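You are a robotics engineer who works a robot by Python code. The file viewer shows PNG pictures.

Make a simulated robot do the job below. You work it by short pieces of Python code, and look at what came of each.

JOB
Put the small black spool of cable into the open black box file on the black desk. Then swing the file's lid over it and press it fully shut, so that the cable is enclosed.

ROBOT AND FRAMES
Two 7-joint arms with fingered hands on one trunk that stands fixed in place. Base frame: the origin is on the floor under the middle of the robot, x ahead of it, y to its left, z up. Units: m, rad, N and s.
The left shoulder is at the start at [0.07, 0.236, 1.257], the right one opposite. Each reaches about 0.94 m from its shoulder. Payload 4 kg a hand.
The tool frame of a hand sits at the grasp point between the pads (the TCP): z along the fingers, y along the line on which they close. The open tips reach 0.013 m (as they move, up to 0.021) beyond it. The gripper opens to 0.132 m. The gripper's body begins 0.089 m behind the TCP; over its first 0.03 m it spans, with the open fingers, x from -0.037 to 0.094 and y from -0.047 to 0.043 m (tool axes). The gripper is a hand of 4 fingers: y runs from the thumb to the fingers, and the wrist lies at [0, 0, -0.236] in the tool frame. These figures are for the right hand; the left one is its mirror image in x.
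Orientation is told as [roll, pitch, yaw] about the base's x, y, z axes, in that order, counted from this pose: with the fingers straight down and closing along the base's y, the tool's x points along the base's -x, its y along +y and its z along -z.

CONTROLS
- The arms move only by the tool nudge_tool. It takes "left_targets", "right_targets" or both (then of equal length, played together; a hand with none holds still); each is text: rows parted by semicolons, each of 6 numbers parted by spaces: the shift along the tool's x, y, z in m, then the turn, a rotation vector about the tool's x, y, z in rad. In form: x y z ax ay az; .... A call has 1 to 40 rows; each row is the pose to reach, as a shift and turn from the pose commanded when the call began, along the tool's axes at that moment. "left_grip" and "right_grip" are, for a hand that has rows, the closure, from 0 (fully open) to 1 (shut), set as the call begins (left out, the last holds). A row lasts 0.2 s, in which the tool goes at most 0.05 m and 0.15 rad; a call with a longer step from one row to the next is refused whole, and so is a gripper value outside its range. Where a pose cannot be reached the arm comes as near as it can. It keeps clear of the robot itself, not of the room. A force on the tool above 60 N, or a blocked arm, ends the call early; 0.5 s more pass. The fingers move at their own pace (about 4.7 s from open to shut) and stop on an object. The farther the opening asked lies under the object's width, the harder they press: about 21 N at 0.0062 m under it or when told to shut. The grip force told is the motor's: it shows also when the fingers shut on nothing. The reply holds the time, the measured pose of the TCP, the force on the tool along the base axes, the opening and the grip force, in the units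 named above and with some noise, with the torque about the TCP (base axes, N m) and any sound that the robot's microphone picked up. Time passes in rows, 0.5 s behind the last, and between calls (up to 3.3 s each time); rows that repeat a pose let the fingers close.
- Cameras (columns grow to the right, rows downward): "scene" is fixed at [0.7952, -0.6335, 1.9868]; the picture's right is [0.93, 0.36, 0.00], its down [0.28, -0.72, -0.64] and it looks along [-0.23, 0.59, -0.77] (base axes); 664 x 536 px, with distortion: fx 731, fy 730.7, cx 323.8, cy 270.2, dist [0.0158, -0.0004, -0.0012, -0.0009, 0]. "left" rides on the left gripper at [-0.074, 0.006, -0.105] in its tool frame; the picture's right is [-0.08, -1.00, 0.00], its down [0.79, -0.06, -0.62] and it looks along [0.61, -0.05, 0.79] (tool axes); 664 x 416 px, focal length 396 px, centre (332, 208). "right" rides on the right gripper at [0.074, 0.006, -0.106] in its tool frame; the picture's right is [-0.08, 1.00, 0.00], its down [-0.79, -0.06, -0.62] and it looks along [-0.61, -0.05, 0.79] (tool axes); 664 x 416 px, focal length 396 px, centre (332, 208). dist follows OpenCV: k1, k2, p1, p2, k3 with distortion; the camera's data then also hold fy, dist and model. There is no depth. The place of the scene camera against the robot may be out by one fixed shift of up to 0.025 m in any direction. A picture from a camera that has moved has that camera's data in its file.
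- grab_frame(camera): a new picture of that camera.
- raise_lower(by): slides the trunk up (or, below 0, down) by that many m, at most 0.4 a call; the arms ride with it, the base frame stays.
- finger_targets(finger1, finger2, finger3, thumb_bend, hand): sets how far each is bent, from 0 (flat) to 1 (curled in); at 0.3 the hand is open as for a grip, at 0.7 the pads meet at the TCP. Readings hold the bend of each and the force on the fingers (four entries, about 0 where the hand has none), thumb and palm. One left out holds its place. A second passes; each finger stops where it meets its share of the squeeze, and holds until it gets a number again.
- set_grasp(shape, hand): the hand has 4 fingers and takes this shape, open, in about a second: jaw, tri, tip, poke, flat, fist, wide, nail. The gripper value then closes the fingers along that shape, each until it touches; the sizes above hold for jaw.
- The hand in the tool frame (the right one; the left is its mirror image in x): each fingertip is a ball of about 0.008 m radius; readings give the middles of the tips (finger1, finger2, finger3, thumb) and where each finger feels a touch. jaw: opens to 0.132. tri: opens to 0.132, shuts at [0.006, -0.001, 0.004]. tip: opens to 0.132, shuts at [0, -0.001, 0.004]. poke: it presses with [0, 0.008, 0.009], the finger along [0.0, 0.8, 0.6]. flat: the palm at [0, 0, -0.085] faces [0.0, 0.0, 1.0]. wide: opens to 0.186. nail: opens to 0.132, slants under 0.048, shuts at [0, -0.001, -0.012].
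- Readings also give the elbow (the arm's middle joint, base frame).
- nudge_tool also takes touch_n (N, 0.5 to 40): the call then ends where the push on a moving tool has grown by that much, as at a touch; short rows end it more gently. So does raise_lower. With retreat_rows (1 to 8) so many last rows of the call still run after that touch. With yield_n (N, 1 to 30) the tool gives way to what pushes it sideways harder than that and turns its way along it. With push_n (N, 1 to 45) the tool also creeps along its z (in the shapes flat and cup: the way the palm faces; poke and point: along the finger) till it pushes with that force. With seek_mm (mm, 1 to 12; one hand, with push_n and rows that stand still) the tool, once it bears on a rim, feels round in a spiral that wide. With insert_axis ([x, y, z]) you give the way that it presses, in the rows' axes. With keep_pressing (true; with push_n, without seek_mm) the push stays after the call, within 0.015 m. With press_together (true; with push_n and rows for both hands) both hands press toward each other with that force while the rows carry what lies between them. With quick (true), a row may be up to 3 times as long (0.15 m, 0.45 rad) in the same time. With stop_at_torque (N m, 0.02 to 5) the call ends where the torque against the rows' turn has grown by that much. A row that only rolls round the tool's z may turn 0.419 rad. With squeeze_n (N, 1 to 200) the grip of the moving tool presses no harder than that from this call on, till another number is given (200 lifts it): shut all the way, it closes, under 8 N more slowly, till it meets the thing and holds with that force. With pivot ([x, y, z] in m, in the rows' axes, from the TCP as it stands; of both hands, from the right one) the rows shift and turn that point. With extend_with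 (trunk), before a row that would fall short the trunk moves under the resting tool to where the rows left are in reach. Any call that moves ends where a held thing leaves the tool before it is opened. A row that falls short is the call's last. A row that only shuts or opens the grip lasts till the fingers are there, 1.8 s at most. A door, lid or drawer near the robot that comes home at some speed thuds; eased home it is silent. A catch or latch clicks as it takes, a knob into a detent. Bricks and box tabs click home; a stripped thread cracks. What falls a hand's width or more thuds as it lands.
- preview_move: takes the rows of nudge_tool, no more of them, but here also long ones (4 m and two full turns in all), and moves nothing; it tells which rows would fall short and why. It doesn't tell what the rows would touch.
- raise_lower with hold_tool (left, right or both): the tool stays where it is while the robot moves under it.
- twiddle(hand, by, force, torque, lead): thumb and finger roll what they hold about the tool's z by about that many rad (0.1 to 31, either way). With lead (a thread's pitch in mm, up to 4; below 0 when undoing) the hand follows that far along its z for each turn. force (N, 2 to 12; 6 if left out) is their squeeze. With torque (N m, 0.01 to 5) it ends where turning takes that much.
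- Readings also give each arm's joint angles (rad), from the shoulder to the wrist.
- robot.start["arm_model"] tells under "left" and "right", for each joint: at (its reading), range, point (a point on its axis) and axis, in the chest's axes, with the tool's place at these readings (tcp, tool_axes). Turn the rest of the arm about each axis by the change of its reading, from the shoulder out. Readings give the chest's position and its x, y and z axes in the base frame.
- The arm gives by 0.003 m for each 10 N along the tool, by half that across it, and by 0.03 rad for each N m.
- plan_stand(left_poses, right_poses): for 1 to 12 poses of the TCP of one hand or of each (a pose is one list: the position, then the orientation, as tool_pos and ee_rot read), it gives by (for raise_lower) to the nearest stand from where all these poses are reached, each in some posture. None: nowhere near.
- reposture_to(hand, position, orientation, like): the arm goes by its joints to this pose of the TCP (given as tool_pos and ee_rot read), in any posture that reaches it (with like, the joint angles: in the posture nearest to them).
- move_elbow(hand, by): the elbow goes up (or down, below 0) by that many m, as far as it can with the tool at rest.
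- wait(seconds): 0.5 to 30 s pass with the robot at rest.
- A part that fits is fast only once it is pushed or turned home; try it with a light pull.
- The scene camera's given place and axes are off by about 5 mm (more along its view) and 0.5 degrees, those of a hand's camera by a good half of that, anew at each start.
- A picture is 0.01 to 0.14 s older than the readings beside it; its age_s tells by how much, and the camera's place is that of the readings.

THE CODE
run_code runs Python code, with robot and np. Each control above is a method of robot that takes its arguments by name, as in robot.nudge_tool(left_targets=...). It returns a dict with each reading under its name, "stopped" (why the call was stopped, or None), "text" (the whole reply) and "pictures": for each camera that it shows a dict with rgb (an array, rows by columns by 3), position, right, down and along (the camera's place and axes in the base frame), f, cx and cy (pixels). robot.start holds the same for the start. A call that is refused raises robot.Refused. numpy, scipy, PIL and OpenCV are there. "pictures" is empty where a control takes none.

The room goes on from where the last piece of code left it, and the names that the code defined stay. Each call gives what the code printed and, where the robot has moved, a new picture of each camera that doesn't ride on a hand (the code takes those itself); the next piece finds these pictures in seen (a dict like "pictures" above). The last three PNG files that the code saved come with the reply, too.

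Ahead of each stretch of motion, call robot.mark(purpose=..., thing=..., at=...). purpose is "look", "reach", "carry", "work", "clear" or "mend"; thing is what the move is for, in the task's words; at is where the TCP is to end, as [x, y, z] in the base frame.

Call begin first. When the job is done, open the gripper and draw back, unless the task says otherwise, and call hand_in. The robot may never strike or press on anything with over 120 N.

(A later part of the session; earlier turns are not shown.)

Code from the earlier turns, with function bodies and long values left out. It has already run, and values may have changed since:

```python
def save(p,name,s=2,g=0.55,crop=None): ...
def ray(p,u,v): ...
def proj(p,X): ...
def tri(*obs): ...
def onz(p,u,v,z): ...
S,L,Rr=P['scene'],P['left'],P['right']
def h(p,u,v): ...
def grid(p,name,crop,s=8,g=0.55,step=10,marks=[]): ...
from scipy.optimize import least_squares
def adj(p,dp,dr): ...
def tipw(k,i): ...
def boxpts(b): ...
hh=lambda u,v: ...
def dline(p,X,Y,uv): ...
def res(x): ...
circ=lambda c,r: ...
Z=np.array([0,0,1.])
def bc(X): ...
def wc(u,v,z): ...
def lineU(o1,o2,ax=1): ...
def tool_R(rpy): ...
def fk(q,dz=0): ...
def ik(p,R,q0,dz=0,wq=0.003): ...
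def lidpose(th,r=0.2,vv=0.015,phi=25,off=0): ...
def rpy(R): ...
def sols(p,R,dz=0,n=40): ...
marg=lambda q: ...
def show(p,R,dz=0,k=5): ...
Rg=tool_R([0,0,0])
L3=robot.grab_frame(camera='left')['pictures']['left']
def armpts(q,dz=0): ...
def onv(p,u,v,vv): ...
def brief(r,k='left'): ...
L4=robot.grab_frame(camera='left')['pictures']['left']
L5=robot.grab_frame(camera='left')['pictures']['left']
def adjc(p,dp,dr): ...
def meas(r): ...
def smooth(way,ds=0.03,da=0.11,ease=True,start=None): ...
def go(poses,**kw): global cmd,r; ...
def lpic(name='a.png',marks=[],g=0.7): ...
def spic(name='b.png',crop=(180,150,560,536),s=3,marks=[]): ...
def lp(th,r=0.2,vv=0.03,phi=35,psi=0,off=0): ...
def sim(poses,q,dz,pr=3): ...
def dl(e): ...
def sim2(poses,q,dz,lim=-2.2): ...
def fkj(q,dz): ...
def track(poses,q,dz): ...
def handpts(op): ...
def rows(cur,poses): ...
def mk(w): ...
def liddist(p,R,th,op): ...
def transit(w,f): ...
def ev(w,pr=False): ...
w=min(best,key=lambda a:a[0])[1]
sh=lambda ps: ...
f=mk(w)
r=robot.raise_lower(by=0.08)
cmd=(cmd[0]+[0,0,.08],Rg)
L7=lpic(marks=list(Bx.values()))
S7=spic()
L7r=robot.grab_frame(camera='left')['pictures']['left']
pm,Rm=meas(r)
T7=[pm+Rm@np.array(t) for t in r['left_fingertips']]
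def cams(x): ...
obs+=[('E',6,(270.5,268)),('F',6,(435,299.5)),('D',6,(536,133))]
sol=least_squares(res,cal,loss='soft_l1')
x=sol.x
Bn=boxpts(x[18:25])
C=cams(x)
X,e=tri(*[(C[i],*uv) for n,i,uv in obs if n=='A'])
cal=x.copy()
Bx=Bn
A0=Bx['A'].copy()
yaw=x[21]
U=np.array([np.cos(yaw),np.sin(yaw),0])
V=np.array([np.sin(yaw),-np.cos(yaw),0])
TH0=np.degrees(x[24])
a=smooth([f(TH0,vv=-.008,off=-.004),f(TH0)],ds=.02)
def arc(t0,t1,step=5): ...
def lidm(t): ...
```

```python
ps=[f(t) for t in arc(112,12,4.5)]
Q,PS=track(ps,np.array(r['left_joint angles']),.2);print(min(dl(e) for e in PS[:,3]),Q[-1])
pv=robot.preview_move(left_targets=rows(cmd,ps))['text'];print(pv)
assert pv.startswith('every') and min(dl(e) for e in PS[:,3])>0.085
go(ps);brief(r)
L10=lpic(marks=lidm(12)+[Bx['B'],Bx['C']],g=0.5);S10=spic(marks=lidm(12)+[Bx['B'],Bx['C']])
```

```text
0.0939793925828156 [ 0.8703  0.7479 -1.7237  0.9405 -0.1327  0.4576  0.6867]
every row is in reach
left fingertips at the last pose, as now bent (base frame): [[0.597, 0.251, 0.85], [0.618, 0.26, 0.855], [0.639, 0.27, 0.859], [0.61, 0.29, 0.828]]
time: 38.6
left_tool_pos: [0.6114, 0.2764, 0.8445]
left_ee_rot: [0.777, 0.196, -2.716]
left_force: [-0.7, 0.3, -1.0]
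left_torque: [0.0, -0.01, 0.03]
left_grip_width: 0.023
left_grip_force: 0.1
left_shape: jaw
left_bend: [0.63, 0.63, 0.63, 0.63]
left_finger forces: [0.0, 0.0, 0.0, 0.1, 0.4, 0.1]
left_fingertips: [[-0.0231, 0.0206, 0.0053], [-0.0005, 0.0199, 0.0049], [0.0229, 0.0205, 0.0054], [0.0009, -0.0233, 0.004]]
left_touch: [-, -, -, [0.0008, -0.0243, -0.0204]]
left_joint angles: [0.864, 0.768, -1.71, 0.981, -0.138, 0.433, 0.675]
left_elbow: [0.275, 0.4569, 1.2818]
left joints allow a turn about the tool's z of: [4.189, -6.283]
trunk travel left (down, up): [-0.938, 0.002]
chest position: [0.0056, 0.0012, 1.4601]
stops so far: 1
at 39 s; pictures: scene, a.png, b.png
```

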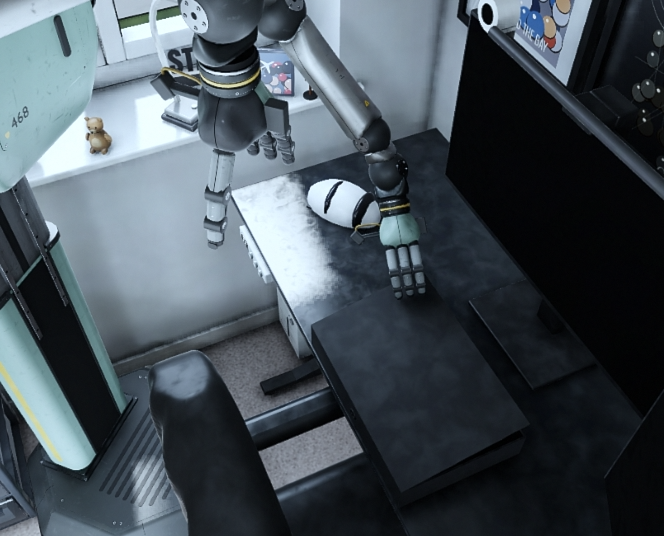

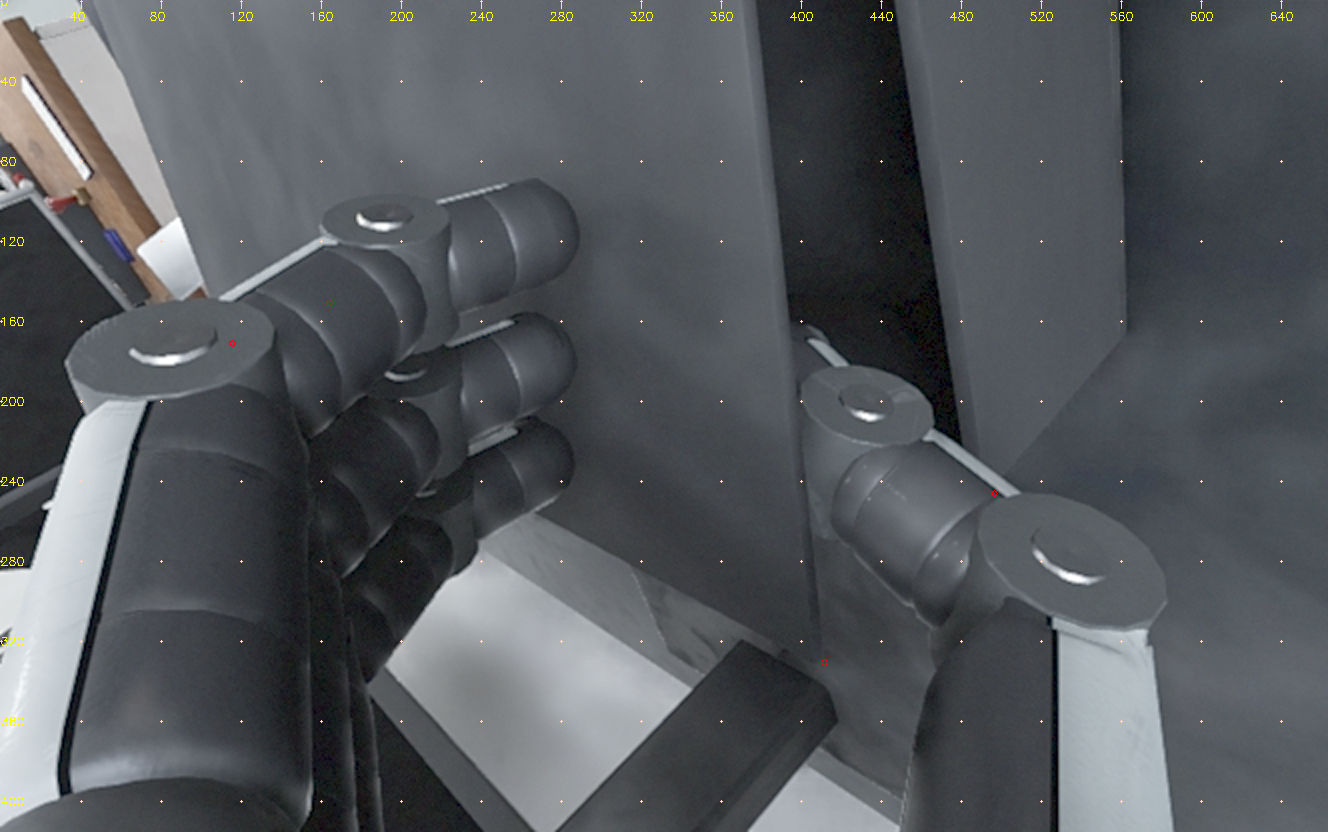

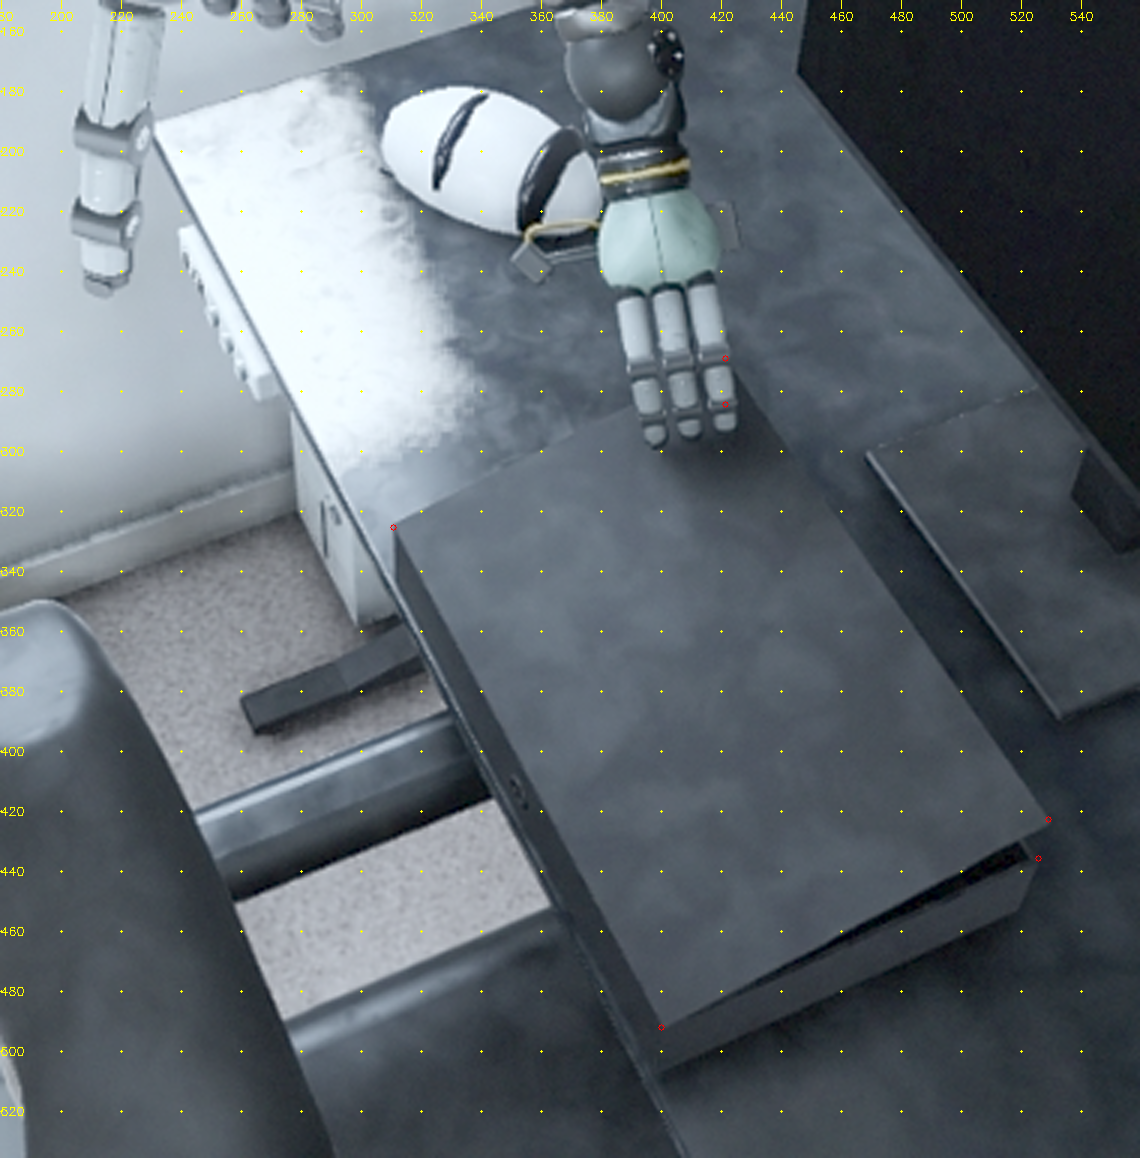

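```python
grid(L10,'a.png',(340,20,600,280),4,0.45,step=20)
g=L10['rgb'].astype(float).mean(2)
print(g[78:83,366:392].mean(0).round());print(g[78:83,450:476].mean(0).round())
for n,uv in [('lid top',(377,80)),('lid bottom',(385.5,80)),('rim in',(459.5,80)),('rim out',(465,80)),('foot',(561,80))]: print(n,bc(onv(L10,*uv,0)),bc(onv(L10,*uv,.003)))
pm,Rm=meas(r);print([bc(pm+Rm@np.array(t)) for t in r['left_fingertips']],bc(pm+Rm@np.array([0.0008,-0.0243,-0.0204])),pm-cmd[0])
Re=f(5)[1];tt=np.array([0,-0.0225,0.004])
thp=lambda v,z:(wc(.213,v,z)-Re@tt,Re)
print(robot.preview_move(left_targets=rows(cmd,[thp(.004,.811),thp(-.014,.799),(wc(.21,.008,.778),Re)]))['text'])
```

```text
[39. 40. 40. 40. 40. 40. 40. 40. 41. 41. 41. 42. 44. 44. 37. 36. 34. 32.
 28. 25. 15. 12. 11. 11. 12. 12.]
[ 2.  2.  2.  2.  2.  2.  2.  1.  2. 10. 22. 24. 23. 26. 26. 27. 28. 29.
 31. 32. 36. 35. 34. 34. 34. 34.]
lid top [0.1688 0.     0.84  ] [0.1699 0.003  0.837 ]
lid bottom [ 0.1699 -0.      0.8373] [0.171  0.003  0.8342]
rim in [ 0.1816 -0.      0.8082] [0.1832 0.003  0.8038]
rim out [0.1826 0.     0.8055] [0.1843 0.003  0.801 ]
foot [0.2084 0.     0.7414] [0.2113 0.003  0.734 ]
[array([0.1747, 0.0382, 0.8505]), array([0.1957, 0.0453, 0.8547]), array([0.217 , 0.054 , 0.8593]), array([0.2135, 0.0183, 0.8259])] [0.2166 0.0005 0.8422] [-0.0013 -0.0008  0.0003]
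every row is in reach
left fingertips at the last pose, as now bent (base frame): [[0.589, 0.269, 0.788], [0.608, 0.281, 0.789], [0.628, 0.293, 0.791], [0.595, 0.308, 0.759]]
at 39 s; pictures: scene, a.png
```

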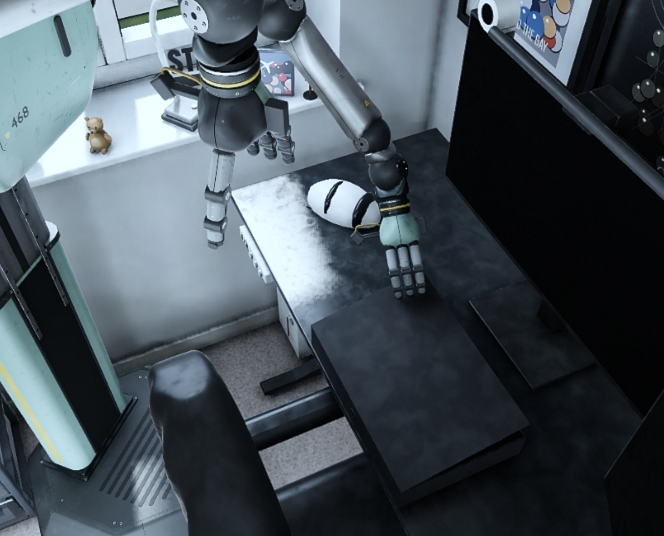

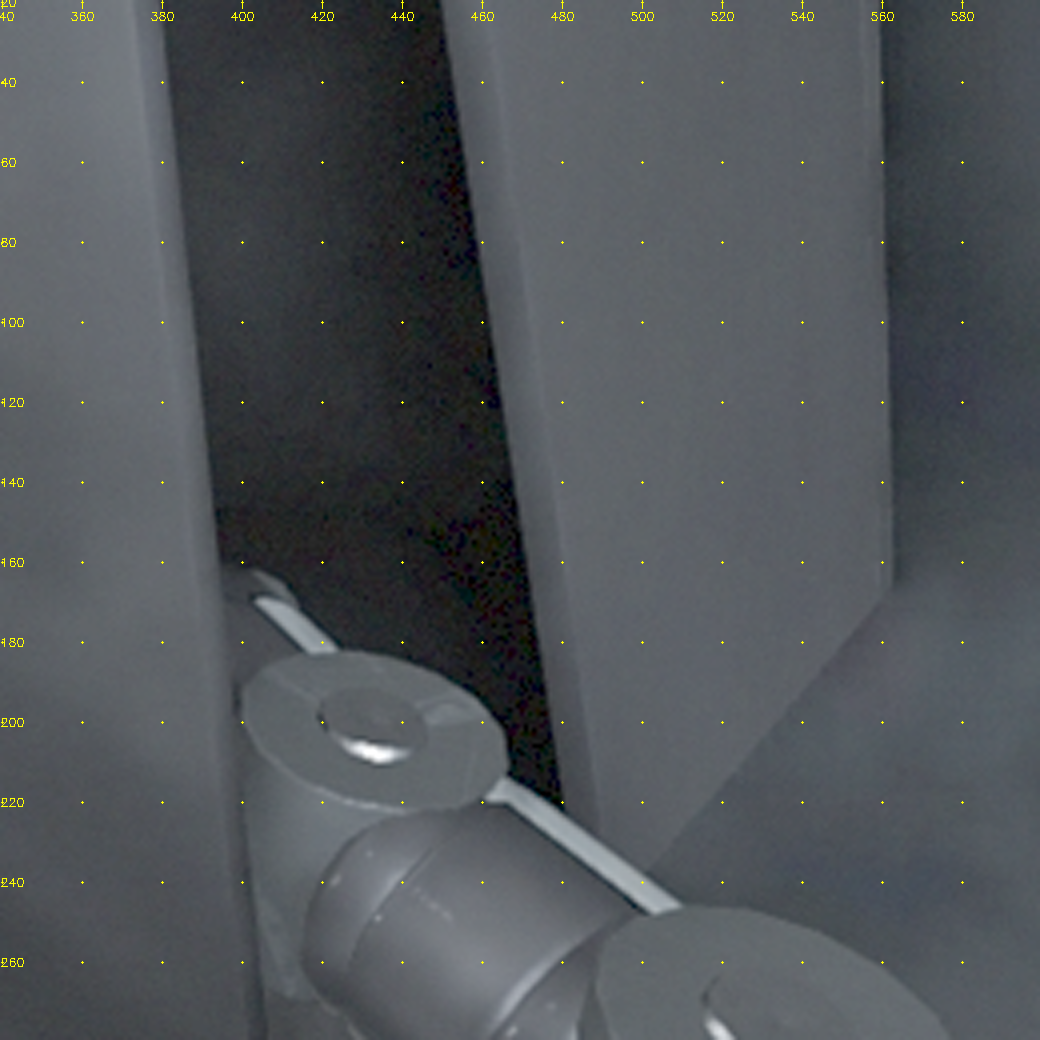

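```python
ps=smooth([thp(.004,.8125)],ds=.005,da=.04)+[thp(v,z) for v,z in [(.001,.8115),(-.0015,.811),(-.0035,.810),(-.005,.809),(-.0065,.808),(-.008,.8065),(-.0095,.805),(-.012,.802),(-.015,.799)]]
robot.mark(purpose='work',thing="ease the box file's lid down onto its rim",at=ps[-1][0].tolist())
go(ps);brief(r)
pm,Rm=meas(r);print([bc(pm+Rm@np.array(t)) for t in r['left_fingertips']])
L11=lpic(marks=[Bx['B'],Bx['C']],g=0.5);S11=spic(marks=[Bx['B'],Bx['C']])
```

```text
time: 42.0
left_tool_pos: [0.5906, 0.3041, 0.8186]
left_ee_rot: [0.819, 0.086, -2.595]
left_force: [0.2, -0.4, -1.2]
left_torque: [0.0, 0.02, 0.02]
left_grip_width: 0.0242
left_grip_force: 0.0
left_shape: jaw
left_bend: [0.63, 0.63, 0.63, 0.63]
left_finger forces: [0.1, 0.1, 0.0, 0.0, 0.0, 0.0]
left_fingertips: [[-0.0231, 0.0206, 0.0053], [-0.0005, 0.0199, 0.0049], [0.0229, 0.0205, 0.0054], [-0.0005, -0.0223, 0.0044]]
left_joint angles: [0.756, 0.756, -1.63, 0.867, -0.106, 0.531, 0.766]
left_elbow: [0.2578, 0.449, 1.259]
left joints allow a turn about the tool's z of: [4.538, -6.283]
trunk travel left (down, up): [-0.938, 0.002]
chest position: [0.0054, 0.0013, 1.4601]
heard: thud
stops so far: 1
[array([0.1816, 0.0071, 0.828 ]), array([0.2037, 0.0117, 0.8297]), array([0.2261, 0.0179, 0.8318]), array([ 0.2131, -0.0161,  0.7993])]
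at 42 s; pictures: scene, a.png, b.png
```

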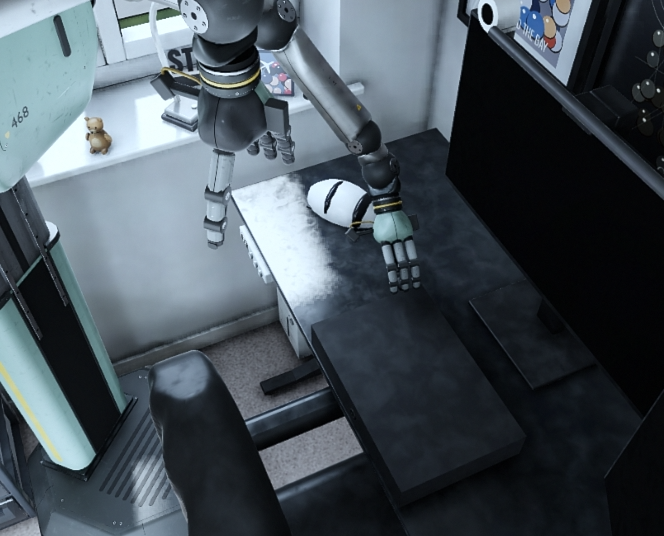

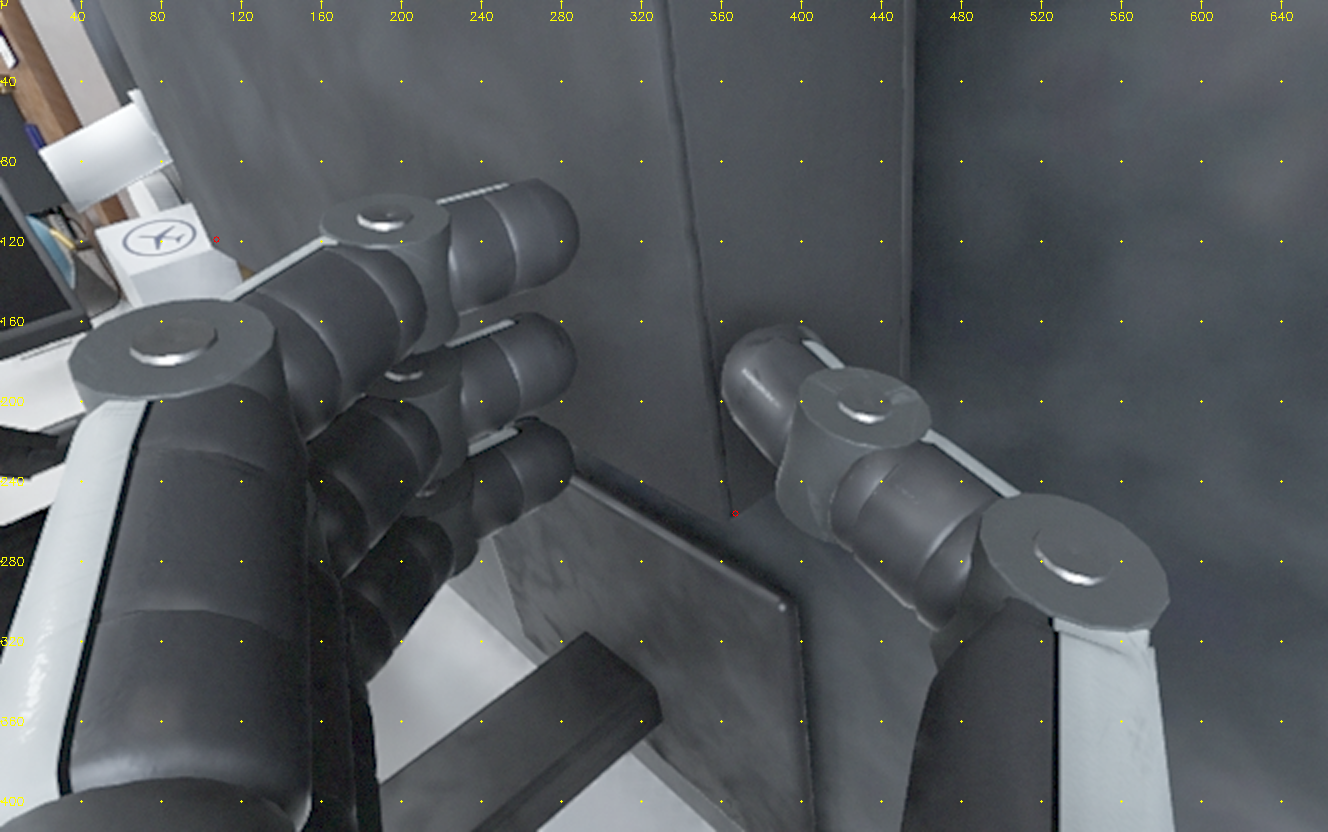

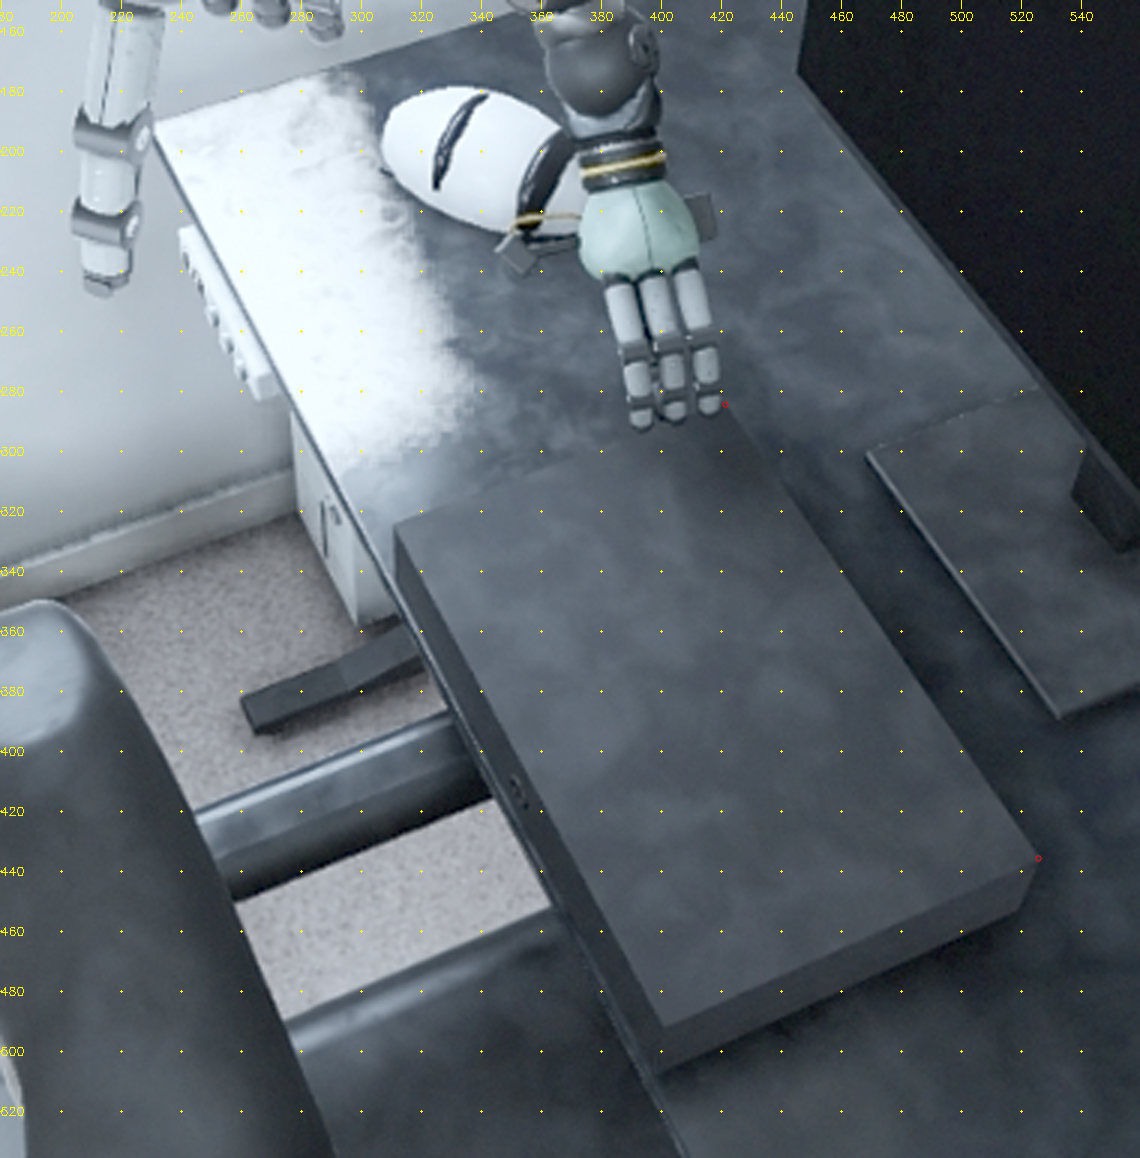

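```python
Rp=lp(0,phi=43,psi=0)[1]
ps=smooth([(wc(.208,.005,.798),Rp)],ds=.006,da=.05)+[(wc(.208,.005,z),Rp) for z in np.arange(.796,.7795,-.0015)]
pv=robot.preview_move(left_targets=rows(cmd,ps))['text'];print(pv);assert pv.startswith('every')
robot.mark(purpose='work',thing="press the box file's lid fully shut",at=wc(.208,.005,.789).tolist())
go(ps,left_grip=0.66,touch_n=12);brief(r)
pm,Rm=meas(r);print([bc(pm+Rm@np.array(t)) for t in r['left_fingertips']])
L12=lpic(marks=[Bx['B'],Bx['C']],g=0.5);S12=spic(marks=[Bx['B'],Bx['C']])
```

```text
every row is in reach
left fingertips at the last pose, as now bent (base frame): [[0.592, 0.268, 0.791], [0.609, 0.284, 0.791], [0.625, 0.301, 0.791], [0.588, 0.305, 0.761]]
time: 45.9
left_tool_pos: [0.5991, 0.2973, 0.7907]
left_ee_rot: [0.835, 0.001, -2.36]
left_force: [-0.6, 0.2, 3.9]
left_torque: [-0.07, -0.06, 0.01]
left_grip_width: 0.0448
left_grip_force: 0.2
left_shape: jaw
left_bend: [0.56, 0.57, 0.57, 0.57]
left_finger forces: [1.7, 1.7, 1.4, 0.0, 0.1, 0.0]
left_fingertips: [[-0.0234, 0.03, 0.0051], [0.0, 0.0298, 0.0049], [0.0237, 0.0297, 0.0054], [0.0001, -0.0321, 0.0042]]
left_touch: [[-0.0225, 0.0249, 0.0104], [0.0003, 0.0253, 0.0097], [0.023, 0.025, 0.0081], -]
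left_joint angles: [0.644, 0.684, -1.491, 0.801, -0.061, 0.436, 0.911]
left_elbow: [0.2455, 0.432, 1.232]
left joints allow a turn about the tool's z of: [4.712, -6.283]
trunk travel left (down, up): [-0.939, 0.001]
chest position: [0.0038, 0.0008, 1.4592]
stops so far: 1
stopped in row 17 (left hand): the force on the tool changed by as much as was asked; the commanded pose now lies on the row's line, as far along as the tool got
[array([0.1869, 0.03  , 0.8095]), array([0.2103, 0.0298, 0.8095]), array([0.234 , 0.0301, 0.8091]), array([ 0.2105, -0.0123,  0.7641])]
at 46 s; pictures: scene, a.png, b.png
```

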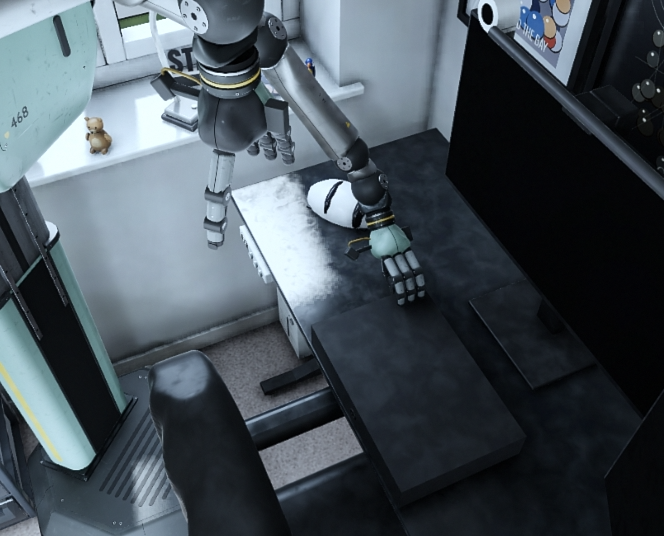

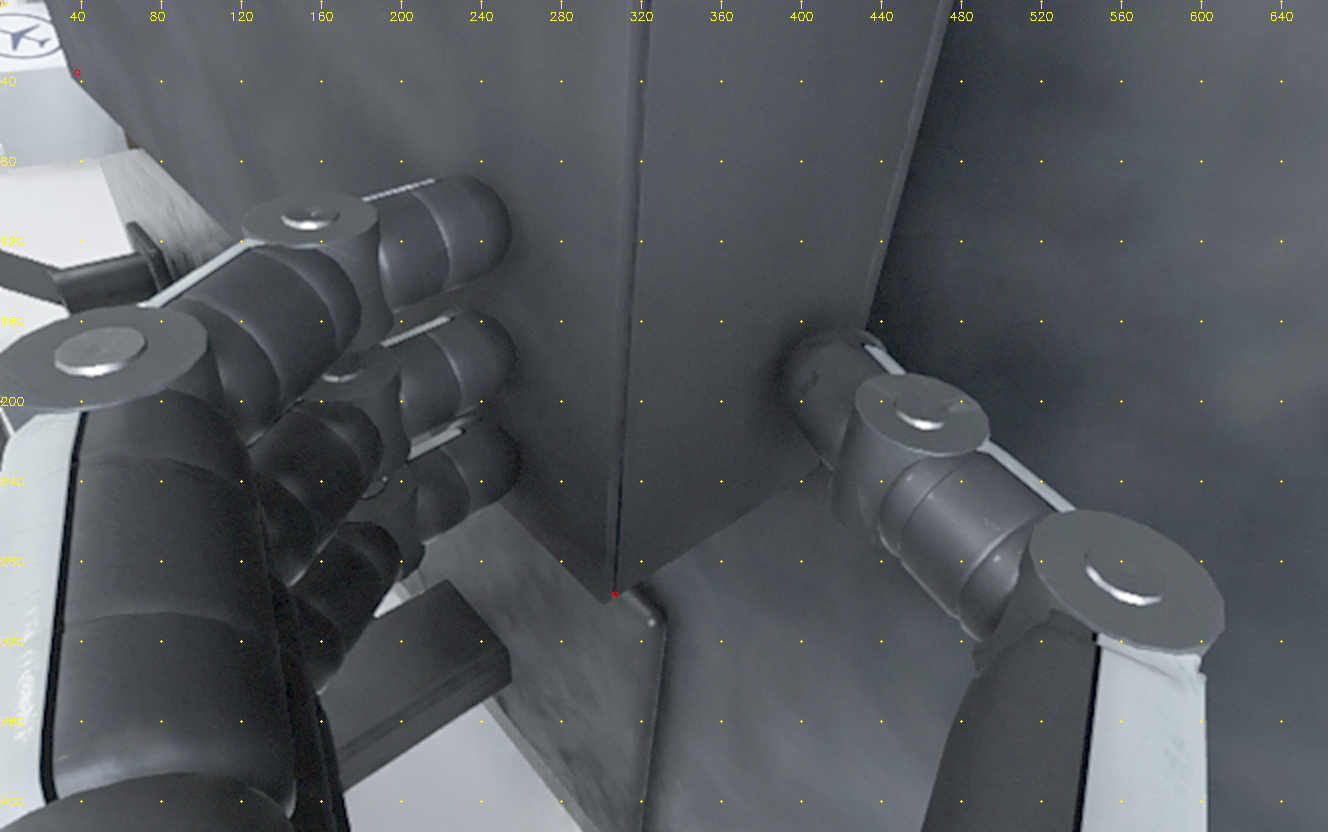

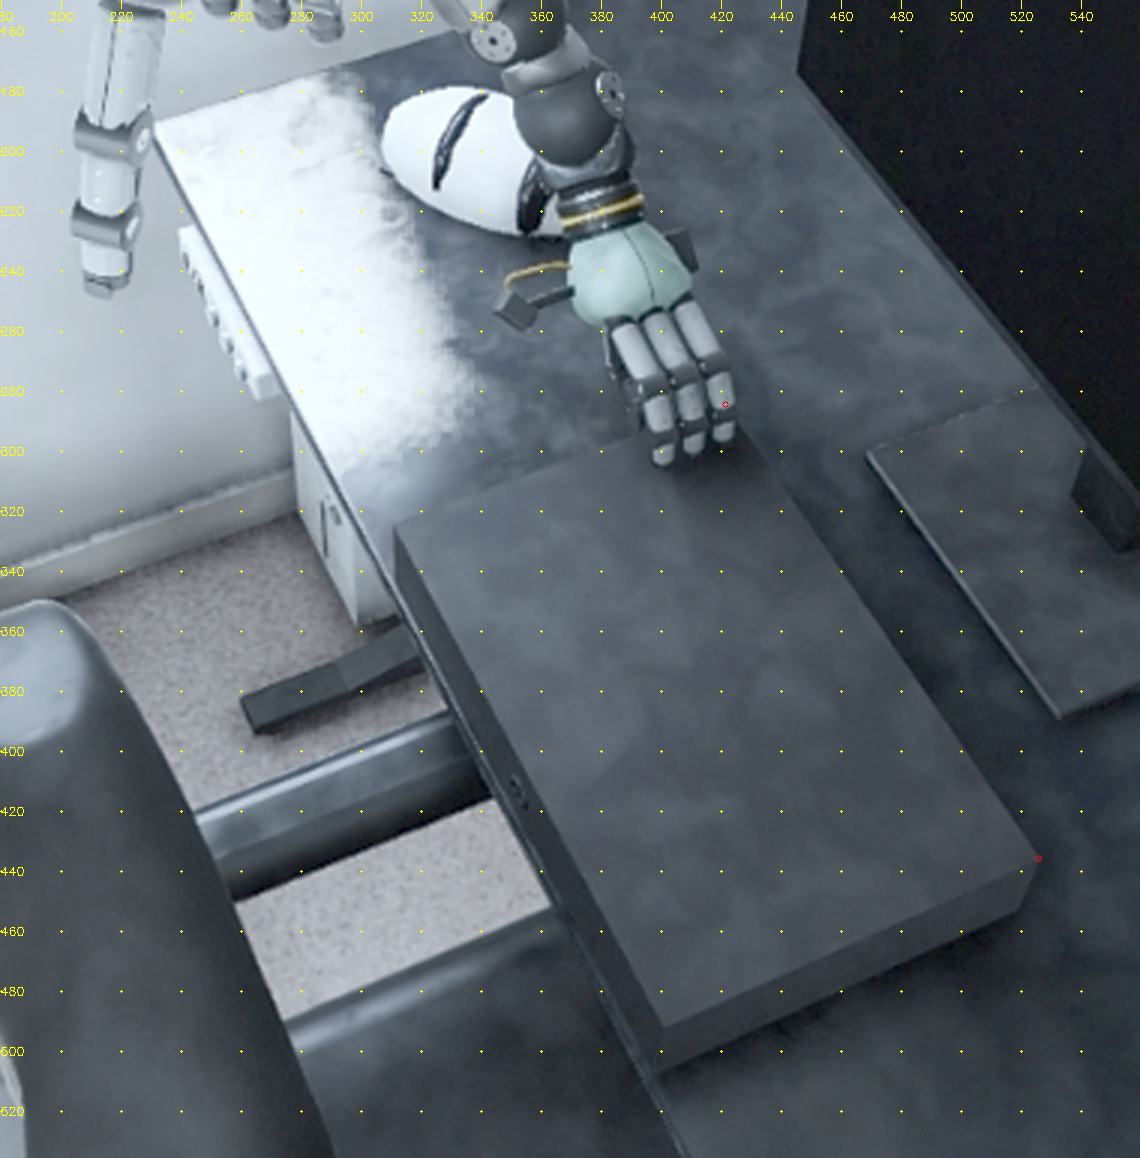

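```python
grid(L12,'c.png',(240,120,400,320),5,0.45,step=20)
qn=np.array(r['left_joint angles']);opts=[]
for ph,psi in [(43,0),(55,0),(55,-15),(50,-20),(65,-10)]:
    ps=smooth([(wc(.208,-.005,.95),lp(0,phi=ph,psi=psi)[1])],ds=.014)
    Q,PS=track(ps,qn,.2);c=min(dl(e) for e in PS[:,3]);print(ph,psi,round(c,3),PS[-1,3]);opts.append((c,ps))
ok=[o for o in opts if o[0]>0.092];c,ps=ok[0] if ok else max(opts,key=lambda o:o[0])
assert c>0.08
robot.mark(purpose='clear',thing='the shut box file',at=ps[-1][0].tolist())
go(ps,left_grip=0.0);brief(r)
L13=lpic(g=0.5);S13=spic(marks=[Bx[k] for k in 'ABCD'])
```

```text
43 0 0.076 [0.2056 0.5303 1.3319]
55 0 0.094 [0.2325 0.5217 1.3448]
55 -15 0.11 [0.258  0.5095 1.3546]
50 -20 0.112 [0.2605 0.5068 1.3521]
65 -10 0.113 [0.2746 0.4992 1.3594]
time: 49.4
left_tool_pos: [0.5878, 0.3019, 0.9502]
left_ee_rot: [0.597, 0.002, -2.354]
left_force: [-0.4, 0.3, -0.6]
left_torque: [0.01, -0.03, 0.01]
left_grip_width: 0.1316
left_grip_force: 0.0
left_shape: jaw
left_bend: [0.3, 0.3, 0.3, 0.3]
left_finger forces: [0.0, 0.0, 0.0, 0.0, 0.0, 0.0]
left_fingertips: [[-0.0229, 0.0751, 0.0054], [0.0004, 0.0738, 0.005], [0.0228, 0.0736, 0.0054], [0.001, -0.0759, 0.0034]]
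left_joint angles: [0.942, 1.063, -1.484, 1.527, -0.532, -0.012, 1.093]
left_elbow: [0.2321, 0.523, 1.348]
left joints allow a turn about the tool's z of: [4.363, -2.094]
trunk travel left (down, up): [-0.939, 0.001]
chest position: [0.0048, 0.0018, 1.46]
stops so far: 1
at 49 s; pictures: scene, c.png, a.png, b.png
```

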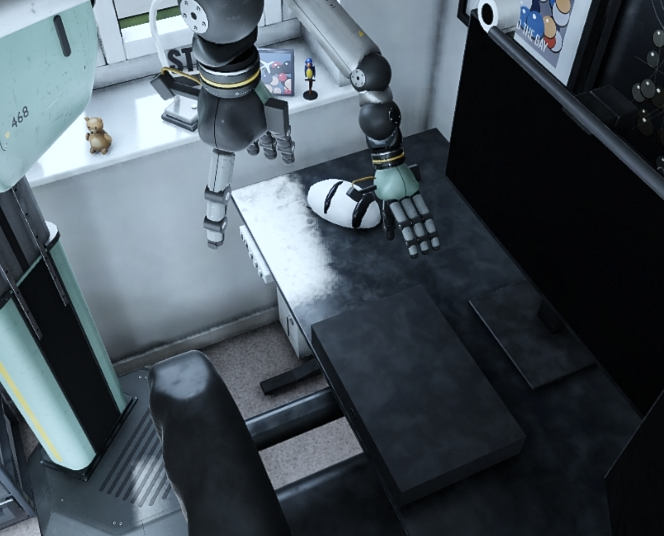

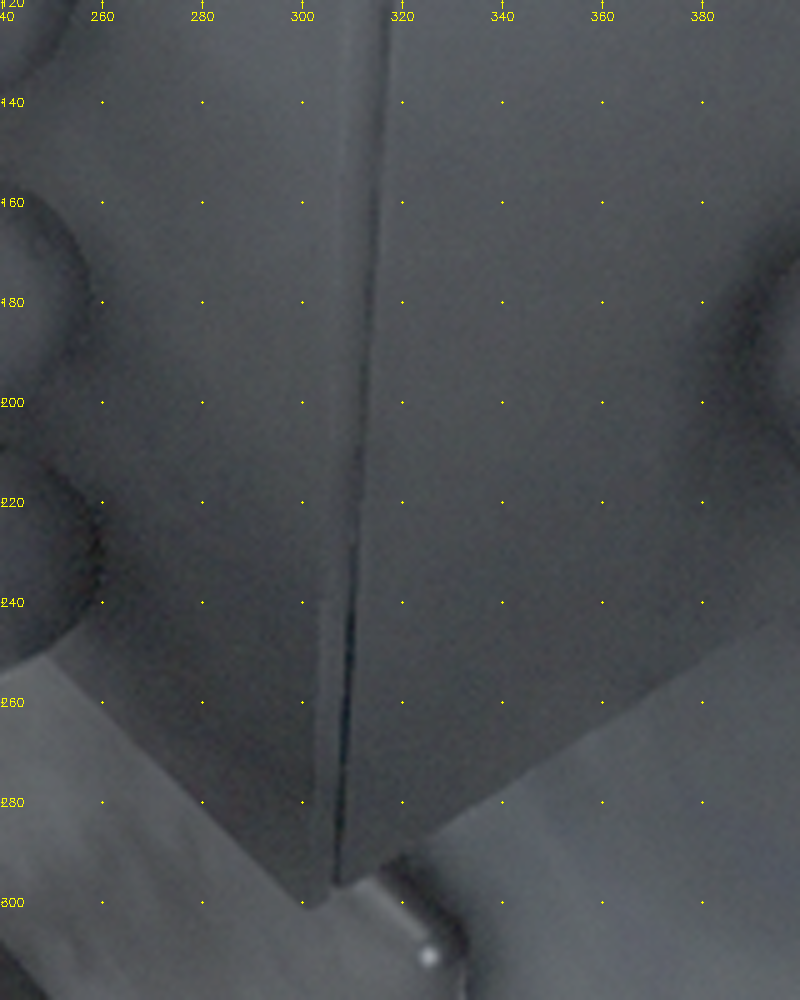

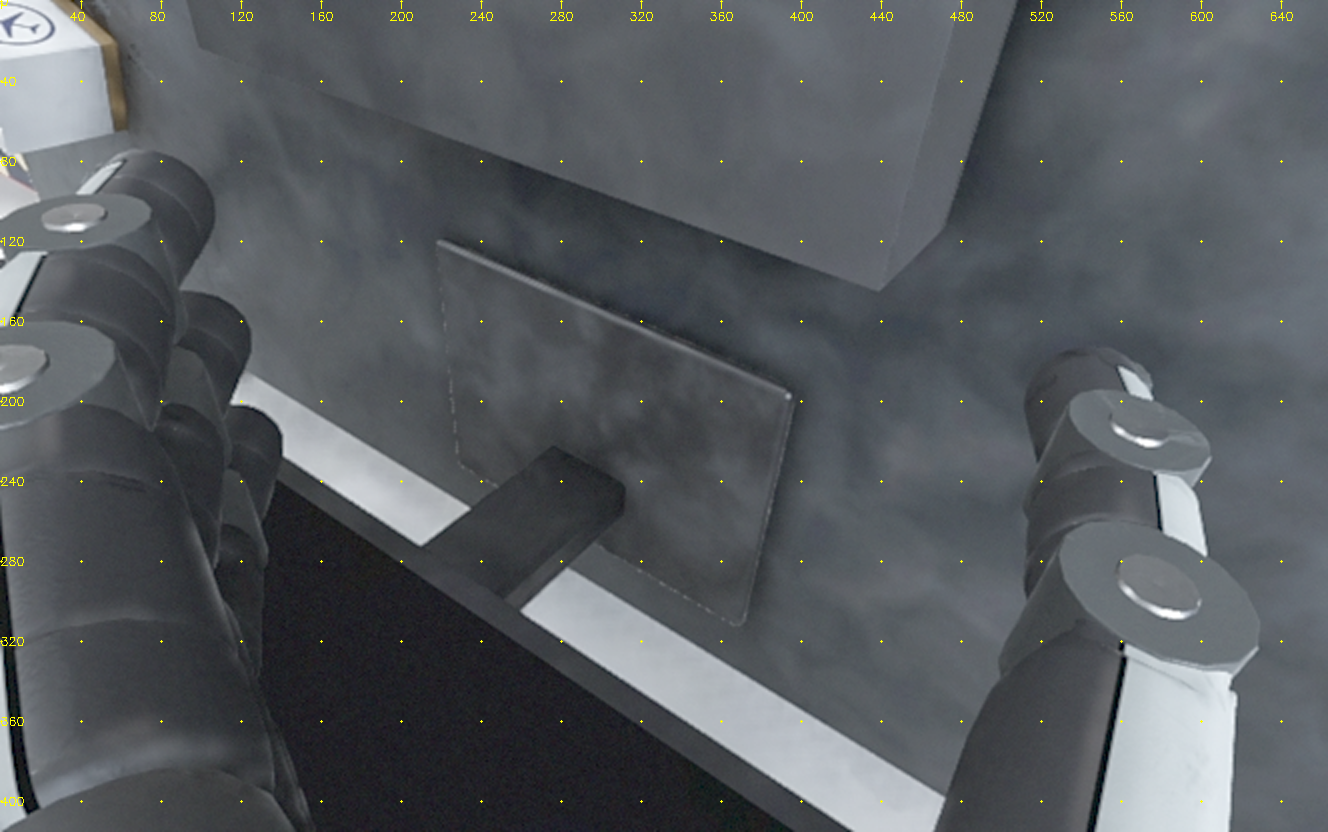

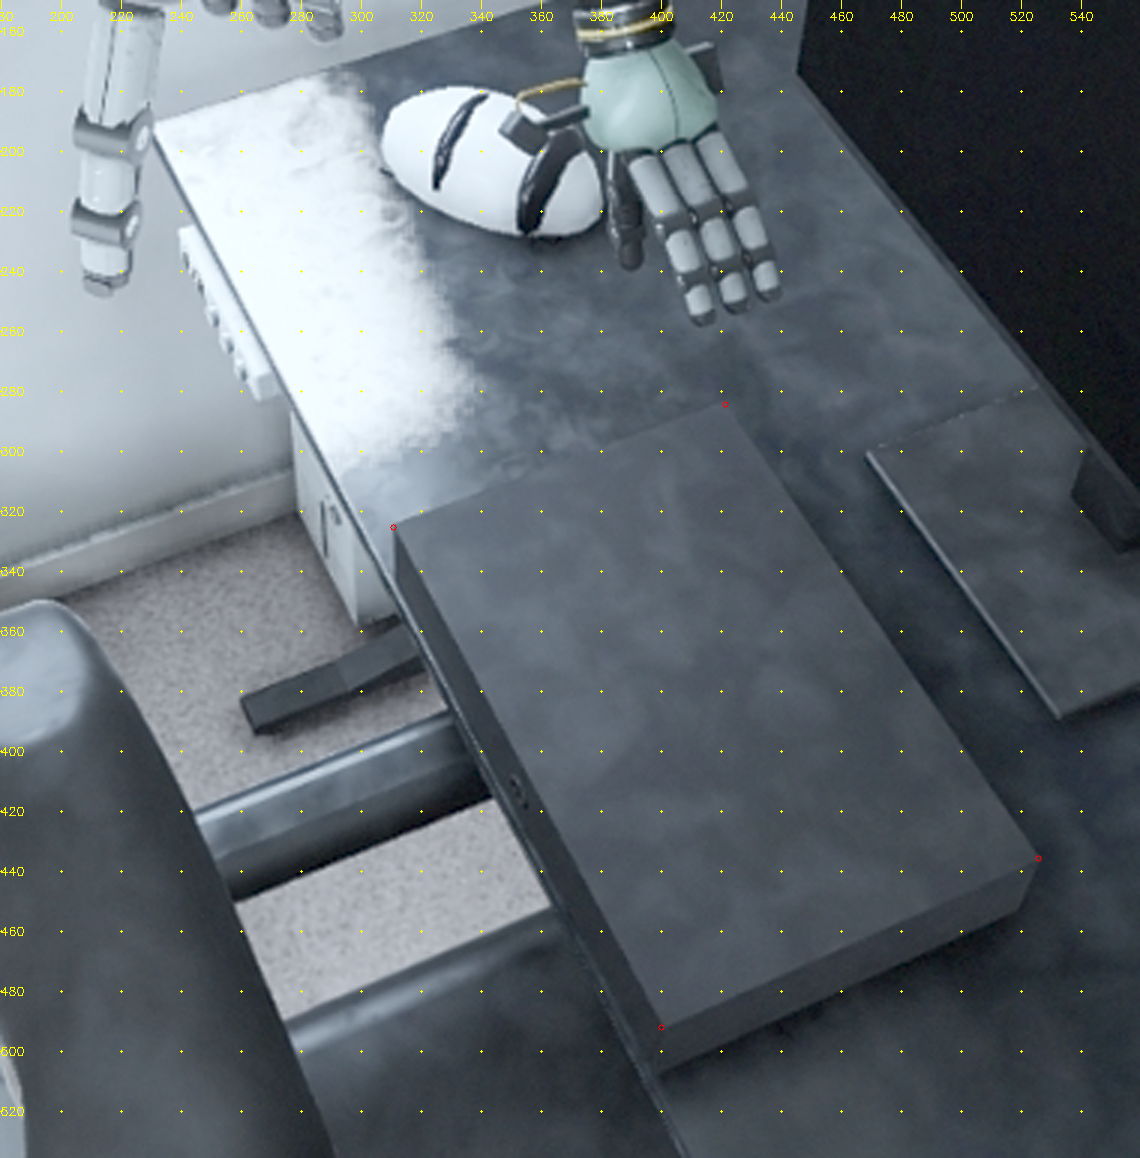

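Request:
hand_in()

```text
Handed in.
```

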